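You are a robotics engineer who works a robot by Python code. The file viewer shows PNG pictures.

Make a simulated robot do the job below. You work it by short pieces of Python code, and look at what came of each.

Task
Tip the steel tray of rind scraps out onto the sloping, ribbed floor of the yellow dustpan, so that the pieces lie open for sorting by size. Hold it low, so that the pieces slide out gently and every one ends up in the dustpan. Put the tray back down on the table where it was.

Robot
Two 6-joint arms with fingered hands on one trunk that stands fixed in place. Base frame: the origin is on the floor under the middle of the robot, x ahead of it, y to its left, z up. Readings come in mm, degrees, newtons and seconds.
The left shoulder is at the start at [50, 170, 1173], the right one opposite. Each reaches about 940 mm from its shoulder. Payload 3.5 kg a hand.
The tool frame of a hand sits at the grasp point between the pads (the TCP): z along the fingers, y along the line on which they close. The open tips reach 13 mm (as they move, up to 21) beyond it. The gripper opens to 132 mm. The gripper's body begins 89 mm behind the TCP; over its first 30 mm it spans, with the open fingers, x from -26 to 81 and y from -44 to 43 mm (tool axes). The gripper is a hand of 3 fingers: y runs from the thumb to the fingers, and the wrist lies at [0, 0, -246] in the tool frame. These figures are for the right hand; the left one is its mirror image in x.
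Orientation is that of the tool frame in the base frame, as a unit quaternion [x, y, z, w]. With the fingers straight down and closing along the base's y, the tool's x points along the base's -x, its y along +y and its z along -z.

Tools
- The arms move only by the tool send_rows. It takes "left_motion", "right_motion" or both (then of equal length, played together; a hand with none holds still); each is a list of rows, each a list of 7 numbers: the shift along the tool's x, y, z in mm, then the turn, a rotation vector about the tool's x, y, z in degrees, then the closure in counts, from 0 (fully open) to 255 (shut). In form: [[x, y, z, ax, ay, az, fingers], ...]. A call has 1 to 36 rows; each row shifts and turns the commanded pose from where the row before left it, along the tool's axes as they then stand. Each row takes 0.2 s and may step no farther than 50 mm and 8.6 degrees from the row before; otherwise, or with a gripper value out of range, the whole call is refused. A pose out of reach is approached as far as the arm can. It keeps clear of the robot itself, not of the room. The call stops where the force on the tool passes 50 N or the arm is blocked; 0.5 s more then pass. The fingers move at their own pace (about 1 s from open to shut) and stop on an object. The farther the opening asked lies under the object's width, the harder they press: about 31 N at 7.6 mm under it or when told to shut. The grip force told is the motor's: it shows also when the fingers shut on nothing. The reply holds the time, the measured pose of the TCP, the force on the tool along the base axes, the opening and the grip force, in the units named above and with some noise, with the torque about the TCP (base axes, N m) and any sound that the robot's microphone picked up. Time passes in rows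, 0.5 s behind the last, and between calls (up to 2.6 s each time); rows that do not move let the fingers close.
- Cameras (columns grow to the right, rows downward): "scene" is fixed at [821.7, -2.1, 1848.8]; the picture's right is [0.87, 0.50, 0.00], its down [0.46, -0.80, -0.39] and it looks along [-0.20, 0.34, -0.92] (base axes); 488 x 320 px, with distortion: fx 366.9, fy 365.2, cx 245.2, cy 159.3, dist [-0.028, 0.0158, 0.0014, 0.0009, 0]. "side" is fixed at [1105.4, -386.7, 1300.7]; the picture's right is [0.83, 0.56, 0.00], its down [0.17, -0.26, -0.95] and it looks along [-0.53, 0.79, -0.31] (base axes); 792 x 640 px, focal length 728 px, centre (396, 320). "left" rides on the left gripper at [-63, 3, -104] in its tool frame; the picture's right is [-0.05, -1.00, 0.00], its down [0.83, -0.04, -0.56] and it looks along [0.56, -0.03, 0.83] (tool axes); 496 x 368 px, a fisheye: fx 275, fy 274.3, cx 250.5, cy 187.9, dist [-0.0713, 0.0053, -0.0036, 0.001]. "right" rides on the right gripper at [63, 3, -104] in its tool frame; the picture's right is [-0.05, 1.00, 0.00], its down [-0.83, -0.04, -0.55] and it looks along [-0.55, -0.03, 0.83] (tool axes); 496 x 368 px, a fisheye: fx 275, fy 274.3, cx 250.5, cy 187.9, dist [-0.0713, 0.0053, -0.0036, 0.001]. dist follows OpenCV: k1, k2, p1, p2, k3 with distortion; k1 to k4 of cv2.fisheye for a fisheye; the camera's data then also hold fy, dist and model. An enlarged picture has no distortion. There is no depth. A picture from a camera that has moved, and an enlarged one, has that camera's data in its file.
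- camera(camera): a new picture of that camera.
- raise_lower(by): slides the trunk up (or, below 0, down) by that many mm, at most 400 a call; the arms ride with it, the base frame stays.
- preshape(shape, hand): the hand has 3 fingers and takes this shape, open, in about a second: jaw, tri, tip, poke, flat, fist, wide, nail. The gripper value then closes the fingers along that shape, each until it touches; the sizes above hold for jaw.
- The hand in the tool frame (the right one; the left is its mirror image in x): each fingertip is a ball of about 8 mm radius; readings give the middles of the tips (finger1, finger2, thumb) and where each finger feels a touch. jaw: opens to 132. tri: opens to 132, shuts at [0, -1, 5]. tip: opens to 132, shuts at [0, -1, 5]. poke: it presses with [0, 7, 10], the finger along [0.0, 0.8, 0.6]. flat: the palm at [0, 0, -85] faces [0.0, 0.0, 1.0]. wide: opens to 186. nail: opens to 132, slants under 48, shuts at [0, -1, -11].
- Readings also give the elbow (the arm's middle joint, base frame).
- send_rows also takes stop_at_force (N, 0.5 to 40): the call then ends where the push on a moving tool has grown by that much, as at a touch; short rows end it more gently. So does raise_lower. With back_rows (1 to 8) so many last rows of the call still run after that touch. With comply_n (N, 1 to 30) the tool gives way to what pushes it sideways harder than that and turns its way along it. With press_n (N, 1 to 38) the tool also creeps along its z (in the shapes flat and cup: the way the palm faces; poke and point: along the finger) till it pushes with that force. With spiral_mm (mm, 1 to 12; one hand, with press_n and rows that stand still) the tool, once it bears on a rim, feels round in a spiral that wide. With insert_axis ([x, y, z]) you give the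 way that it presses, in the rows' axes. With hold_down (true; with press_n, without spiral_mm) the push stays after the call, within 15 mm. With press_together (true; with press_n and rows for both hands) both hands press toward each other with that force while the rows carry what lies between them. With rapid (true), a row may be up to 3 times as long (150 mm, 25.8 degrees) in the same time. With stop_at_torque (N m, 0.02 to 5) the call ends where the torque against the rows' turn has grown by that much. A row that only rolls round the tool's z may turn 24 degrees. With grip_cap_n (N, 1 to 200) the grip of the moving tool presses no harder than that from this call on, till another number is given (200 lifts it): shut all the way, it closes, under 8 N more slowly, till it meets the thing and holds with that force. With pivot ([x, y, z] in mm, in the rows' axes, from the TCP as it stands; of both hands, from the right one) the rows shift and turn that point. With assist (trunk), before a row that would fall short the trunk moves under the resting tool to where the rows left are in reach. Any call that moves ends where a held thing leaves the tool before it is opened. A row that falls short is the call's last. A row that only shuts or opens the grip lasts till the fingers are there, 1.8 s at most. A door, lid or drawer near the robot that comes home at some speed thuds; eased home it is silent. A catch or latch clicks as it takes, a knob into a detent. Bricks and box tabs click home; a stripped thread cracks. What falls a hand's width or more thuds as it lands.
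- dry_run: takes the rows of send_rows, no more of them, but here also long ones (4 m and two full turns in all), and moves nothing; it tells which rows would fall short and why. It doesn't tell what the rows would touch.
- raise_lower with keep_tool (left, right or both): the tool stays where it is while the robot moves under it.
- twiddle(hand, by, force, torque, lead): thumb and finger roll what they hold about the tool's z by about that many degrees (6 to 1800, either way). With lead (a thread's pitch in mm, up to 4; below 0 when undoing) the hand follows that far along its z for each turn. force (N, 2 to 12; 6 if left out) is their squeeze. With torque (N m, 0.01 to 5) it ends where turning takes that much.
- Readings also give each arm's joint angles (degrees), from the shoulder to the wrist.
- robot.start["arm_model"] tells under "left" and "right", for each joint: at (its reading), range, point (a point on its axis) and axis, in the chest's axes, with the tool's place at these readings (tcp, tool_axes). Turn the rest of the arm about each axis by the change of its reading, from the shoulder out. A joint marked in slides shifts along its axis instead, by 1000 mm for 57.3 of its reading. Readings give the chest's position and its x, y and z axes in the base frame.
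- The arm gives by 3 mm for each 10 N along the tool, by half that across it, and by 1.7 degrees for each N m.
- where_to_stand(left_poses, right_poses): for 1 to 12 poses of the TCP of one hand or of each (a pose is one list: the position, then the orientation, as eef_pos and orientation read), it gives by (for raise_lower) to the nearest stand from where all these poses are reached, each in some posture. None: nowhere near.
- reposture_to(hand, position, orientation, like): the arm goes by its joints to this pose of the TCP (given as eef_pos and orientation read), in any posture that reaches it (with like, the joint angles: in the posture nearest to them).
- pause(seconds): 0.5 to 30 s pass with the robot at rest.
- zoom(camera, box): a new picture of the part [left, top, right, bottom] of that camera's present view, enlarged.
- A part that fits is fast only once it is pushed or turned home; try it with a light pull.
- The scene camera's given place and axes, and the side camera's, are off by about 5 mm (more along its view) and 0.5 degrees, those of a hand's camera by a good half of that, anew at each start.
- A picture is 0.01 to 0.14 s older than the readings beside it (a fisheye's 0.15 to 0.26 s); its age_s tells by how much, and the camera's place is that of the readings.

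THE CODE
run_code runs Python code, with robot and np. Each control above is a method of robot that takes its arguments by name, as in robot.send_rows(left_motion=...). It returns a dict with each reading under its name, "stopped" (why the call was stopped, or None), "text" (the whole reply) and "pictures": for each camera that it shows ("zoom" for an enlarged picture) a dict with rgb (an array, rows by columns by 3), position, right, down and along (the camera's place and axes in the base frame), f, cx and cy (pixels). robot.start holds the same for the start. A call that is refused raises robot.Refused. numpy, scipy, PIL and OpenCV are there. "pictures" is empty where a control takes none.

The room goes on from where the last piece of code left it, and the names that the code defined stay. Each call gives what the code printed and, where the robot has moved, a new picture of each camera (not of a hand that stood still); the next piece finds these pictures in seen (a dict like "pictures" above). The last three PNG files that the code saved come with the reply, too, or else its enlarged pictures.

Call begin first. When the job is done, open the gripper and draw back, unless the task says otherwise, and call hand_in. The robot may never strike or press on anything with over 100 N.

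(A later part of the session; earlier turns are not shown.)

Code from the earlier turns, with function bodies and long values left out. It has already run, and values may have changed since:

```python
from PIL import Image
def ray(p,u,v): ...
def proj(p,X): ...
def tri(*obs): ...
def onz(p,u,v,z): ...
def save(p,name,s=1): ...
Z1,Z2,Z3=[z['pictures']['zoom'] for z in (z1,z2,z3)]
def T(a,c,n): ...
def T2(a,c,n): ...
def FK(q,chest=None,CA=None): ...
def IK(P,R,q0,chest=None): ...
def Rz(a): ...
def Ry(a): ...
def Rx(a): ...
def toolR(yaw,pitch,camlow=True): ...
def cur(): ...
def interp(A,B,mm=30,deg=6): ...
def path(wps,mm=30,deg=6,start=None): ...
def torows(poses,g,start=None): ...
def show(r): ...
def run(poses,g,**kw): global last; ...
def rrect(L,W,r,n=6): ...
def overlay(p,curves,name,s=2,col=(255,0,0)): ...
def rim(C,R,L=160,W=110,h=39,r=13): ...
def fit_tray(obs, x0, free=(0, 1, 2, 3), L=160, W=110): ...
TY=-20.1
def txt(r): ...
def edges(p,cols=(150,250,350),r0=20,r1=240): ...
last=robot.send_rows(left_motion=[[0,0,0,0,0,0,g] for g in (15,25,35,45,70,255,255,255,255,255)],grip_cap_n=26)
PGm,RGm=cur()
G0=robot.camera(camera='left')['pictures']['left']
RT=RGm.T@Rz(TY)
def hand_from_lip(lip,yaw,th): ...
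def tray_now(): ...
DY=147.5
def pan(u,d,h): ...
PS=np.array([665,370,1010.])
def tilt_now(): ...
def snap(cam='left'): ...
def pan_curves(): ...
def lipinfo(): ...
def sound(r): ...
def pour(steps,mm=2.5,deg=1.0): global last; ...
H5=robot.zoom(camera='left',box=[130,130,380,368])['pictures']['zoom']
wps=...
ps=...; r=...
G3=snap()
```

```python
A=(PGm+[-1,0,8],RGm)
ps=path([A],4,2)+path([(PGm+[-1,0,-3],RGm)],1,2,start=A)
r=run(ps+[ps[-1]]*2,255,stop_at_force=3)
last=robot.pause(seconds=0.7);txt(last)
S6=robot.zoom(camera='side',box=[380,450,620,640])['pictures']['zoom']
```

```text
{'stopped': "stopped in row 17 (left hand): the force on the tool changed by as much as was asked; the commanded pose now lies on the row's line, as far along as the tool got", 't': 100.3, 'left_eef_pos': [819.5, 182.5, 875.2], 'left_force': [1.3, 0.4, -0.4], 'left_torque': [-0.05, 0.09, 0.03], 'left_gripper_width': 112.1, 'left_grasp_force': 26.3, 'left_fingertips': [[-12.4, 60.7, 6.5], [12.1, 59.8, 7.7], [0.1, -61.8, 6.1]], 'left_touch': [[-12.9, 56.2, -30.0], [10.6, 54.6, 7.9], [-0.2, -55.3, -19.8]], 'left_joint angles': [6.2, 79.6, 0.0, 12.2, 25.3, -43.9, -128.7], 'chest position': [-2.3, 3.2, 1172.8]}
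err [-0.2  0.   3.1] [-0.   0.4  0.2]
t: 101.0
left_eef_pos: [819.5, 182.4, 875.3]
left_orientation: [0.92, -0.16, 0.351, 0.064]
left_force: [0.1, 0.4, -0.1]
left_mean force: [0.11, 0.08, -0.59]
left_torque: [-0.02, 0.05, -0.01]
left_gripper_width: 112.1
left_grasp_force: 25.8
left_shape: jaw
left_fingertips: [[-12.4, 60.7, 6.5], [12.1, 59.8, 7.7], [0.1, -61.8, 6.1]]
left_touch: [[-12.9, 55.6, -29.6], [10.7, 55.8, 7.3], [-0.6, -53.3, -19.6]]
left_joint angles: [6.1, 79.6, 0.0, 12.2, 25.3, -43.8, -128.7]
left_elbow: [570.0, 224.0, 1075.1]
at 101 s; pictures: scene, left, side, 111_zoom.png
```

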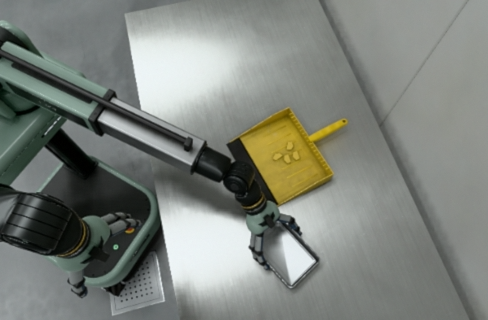

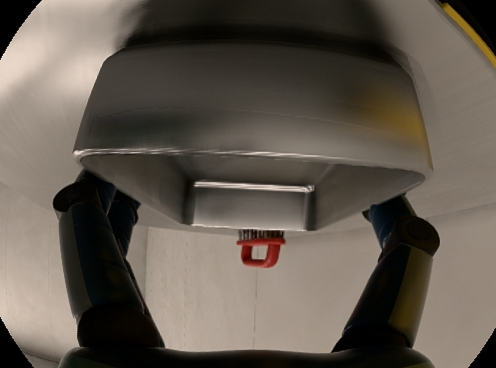

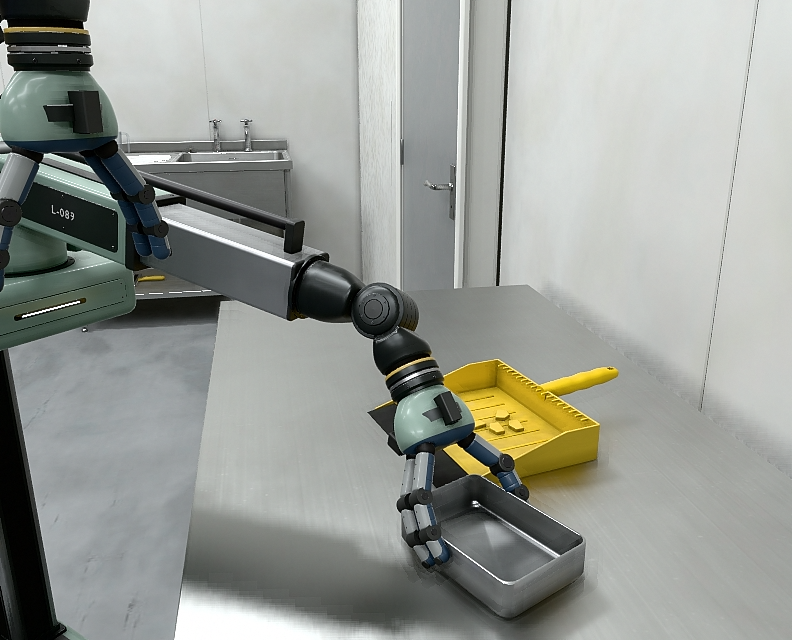

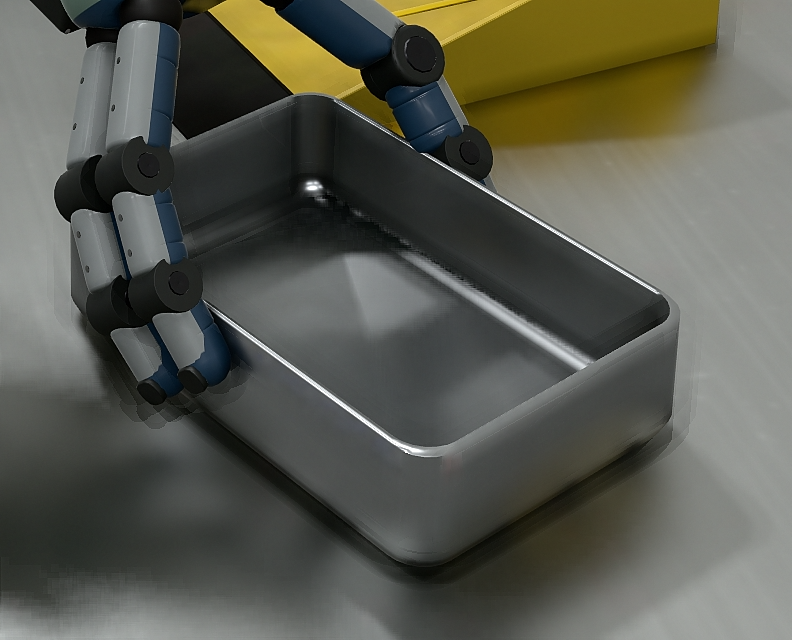

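```python
last=robot.send_rows(left_motion=[[0,0,0,0,0,0,g] for g in (28,18,8,0,0)]);show(last)
P,R=cur()
ps=path([(P+[0,0,50],R)],5,3)
r=run(ps,0,stop_at_force=4)
if not r['stopped']:
    ps=path([(P+[-20,8,130],R),(np.array([600,250,1100.]),toolR(TY,65)),(np.array([500,330,1130.]),toolR(0,80))],25,5)
    r=run(ps,0)
E1=robot.zoom(camera='side',box=[355,330,635,640])['pictures']['zoom']
E2=robot.zoom(camera='scene',box=[235,205,335,305])['pictures']['zoom']
E3=robot.zoom(camera='scene',box=[215,95,360,225])['pictures']['zoom']
E4=robot.zoom(camera='side',box=[440,380,570,470])['pictures']['zoom']
Image.fromarray(np.vstack([np.hstack([Z2['rgb'],E2['rgb']]),np.hstack([Z3['rgb'],E3['rgb']])]).astype(np.uint8)).resize((1464,963),Image.LANCZOS).save('a.png')
save(E1,'b.png',1.3);save(E4,'c.png')
```

```text
{'stopped': None, 't': 103.0, 'left_eef_pos': [819.9, 183.2, 875.0], 'left_force': [-0.3, 0.2, -0.3], 'left_torque': [-0.02, -0.03, 0.01], 'left_gripper_width': 131.8, 'left_grasp_force': 0.0, 'left_fingertips': [[-11.4, 75.6, 6.0], [11.4, 74.1, 4.8], [0.6, -74.9, 4.3]], 'left_joint angles': [6.1, 79.5, 0.0, 12.2, 25.3, -43.6, -128.8], 'chest position': [-2.4, 3.2, 1172.8]}
{'stopped': None, 't': 105.5, 'left_eef_pos': [820.3, 185.0, 925.3], 'left_force': [1.1, -0.5, 0.5], 'left_torque': [-0.01, 0.01, -0.02], 'left_gripper_width': 131.8, 'left_grasp_force': 0.1, 'left_fingertips': [[-12.3, 74.2, 4.9], [11.4, 74.1, 4.8], [0.6, -74.9, 4.3]], 'left_joint angles': [6.3, 83.9, 0.0, 11.8, 23.6, -47.7, -126.4], 'chest position': [-2.4, 3.2, 1172.8]}
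err [0.4 1.8 0.3] [ 0.1 -0.2  0. ]
{'stopped': None, 't': 110.1, 'left_eef_pos': [503.0, 333.6, 1130.6], 'left_force': [0.1, 0.1, 0.1], 'left_torque': [0.01, -0.02, 0.01], 'left_gripper_width': 131.8, 'left_grasp_force': 0.1, 'left_fingertips': [[-12.3, 74.2, 4.9], [11.4, 74.1, 4.8], [0.6, -74.9, 4.3]], 'left_joint angles': [21.2, 114.4, 0.0, 3.8, 3.8, -105.2, -110.2], 'chest position': [-2.6, 3.2, 1172.8]}
err [3.  3.6 0.6] [-0.2  0.1 -0.2]
at 110 s; pictures: scene, left, side, a.png, b.png, c.png
```

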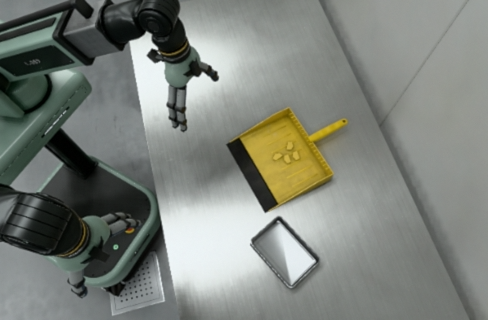

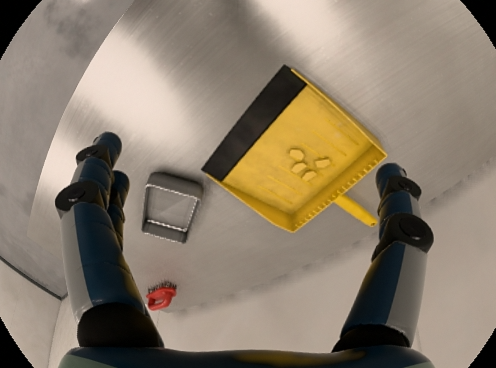

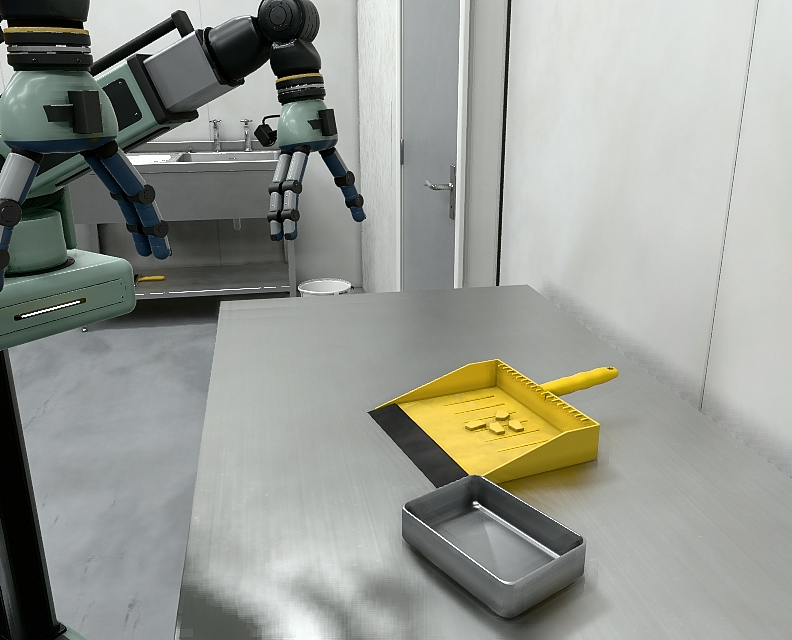

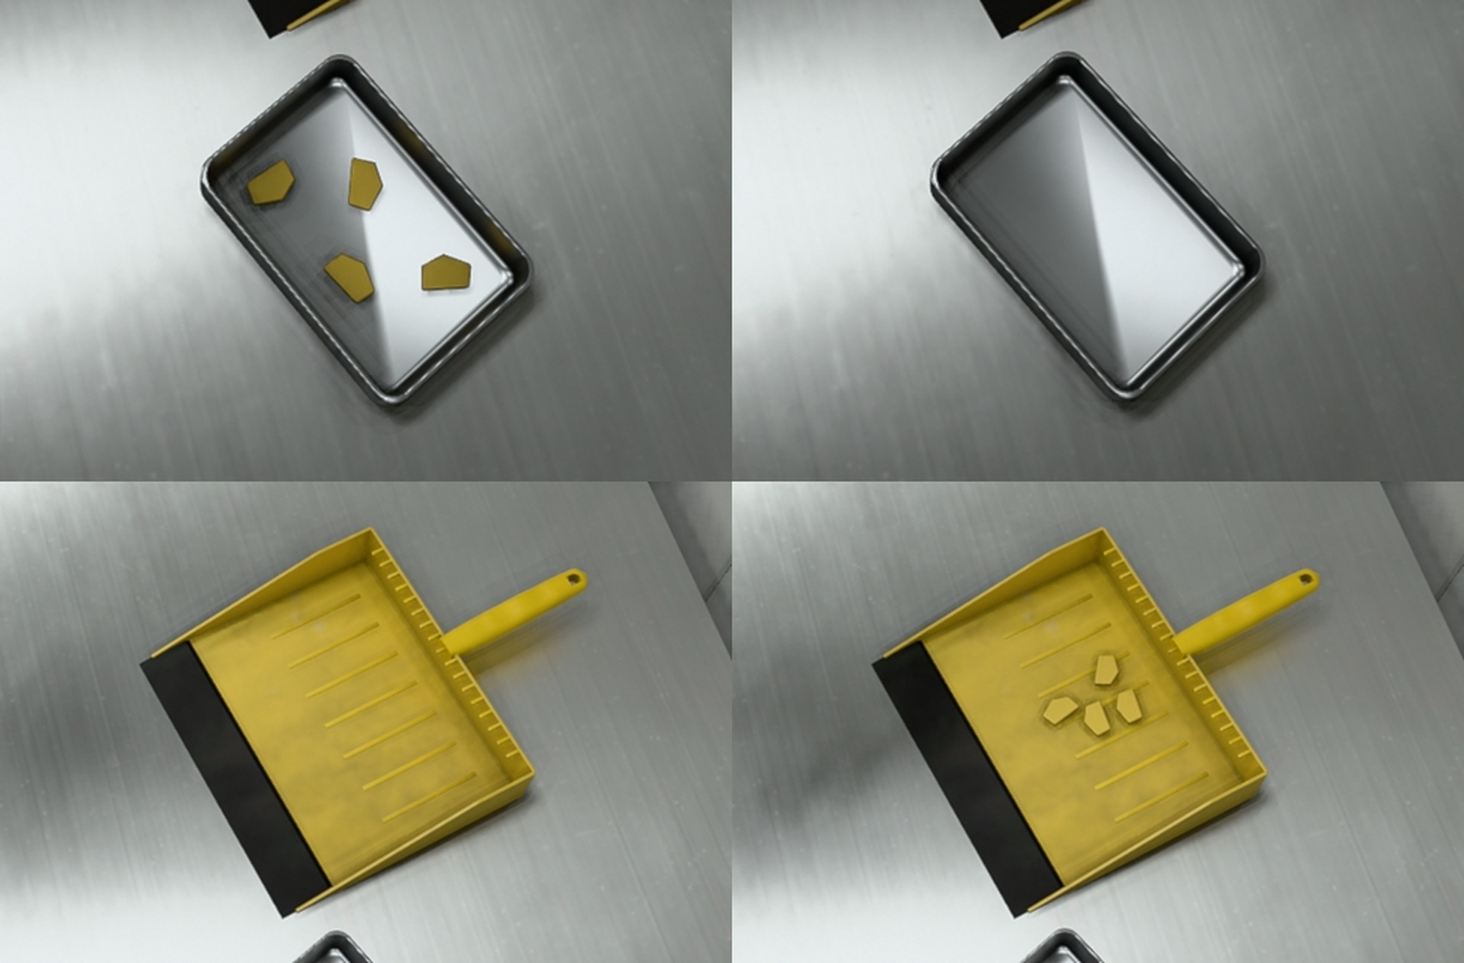

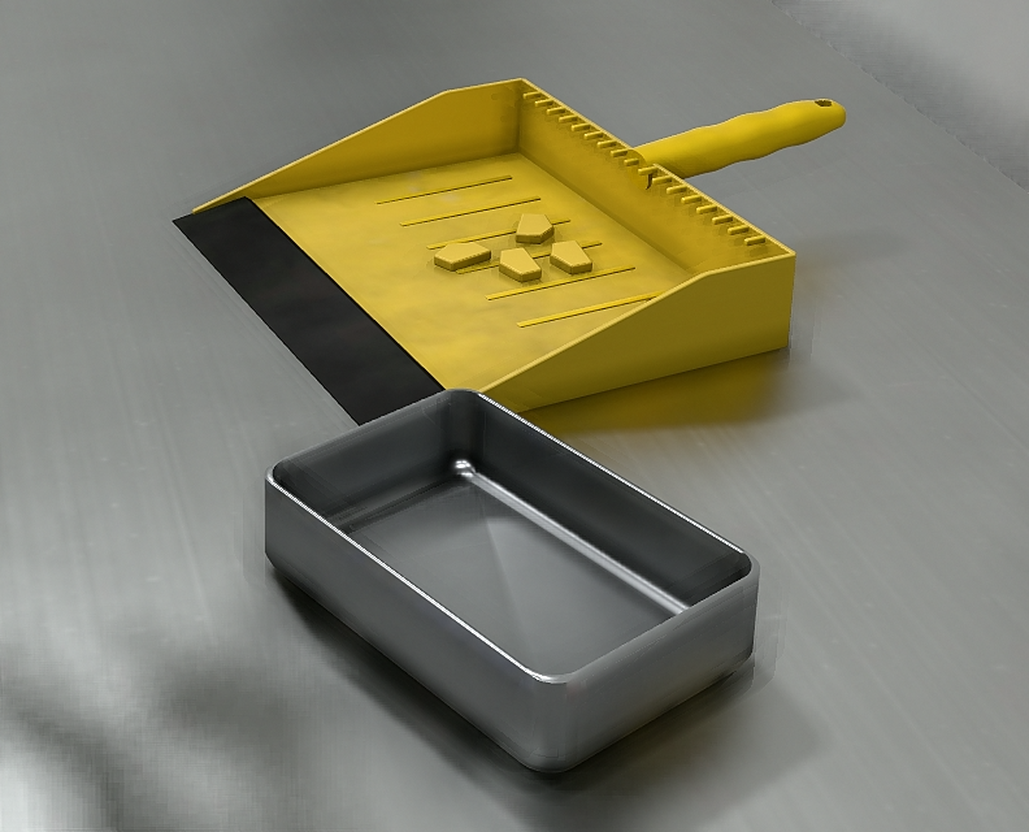

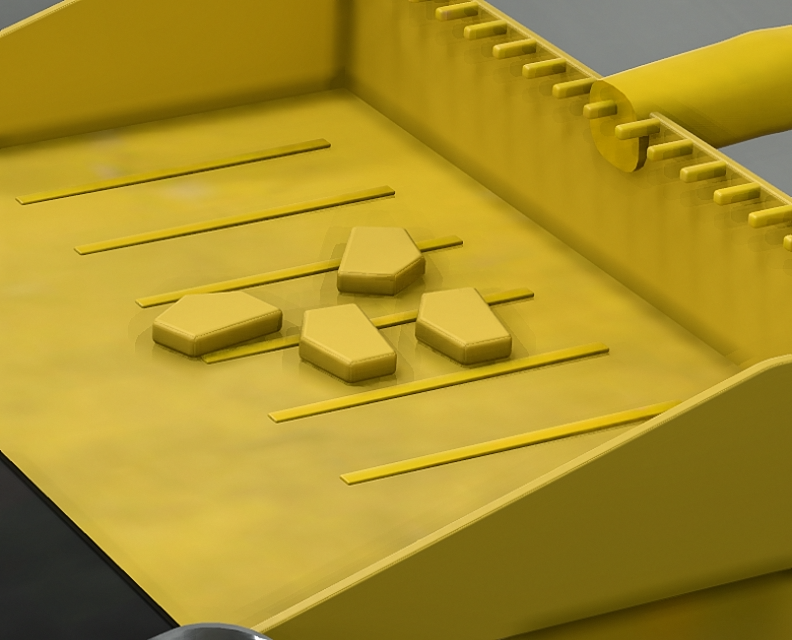

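Request:
hand_in()

```text
Handed in.
```

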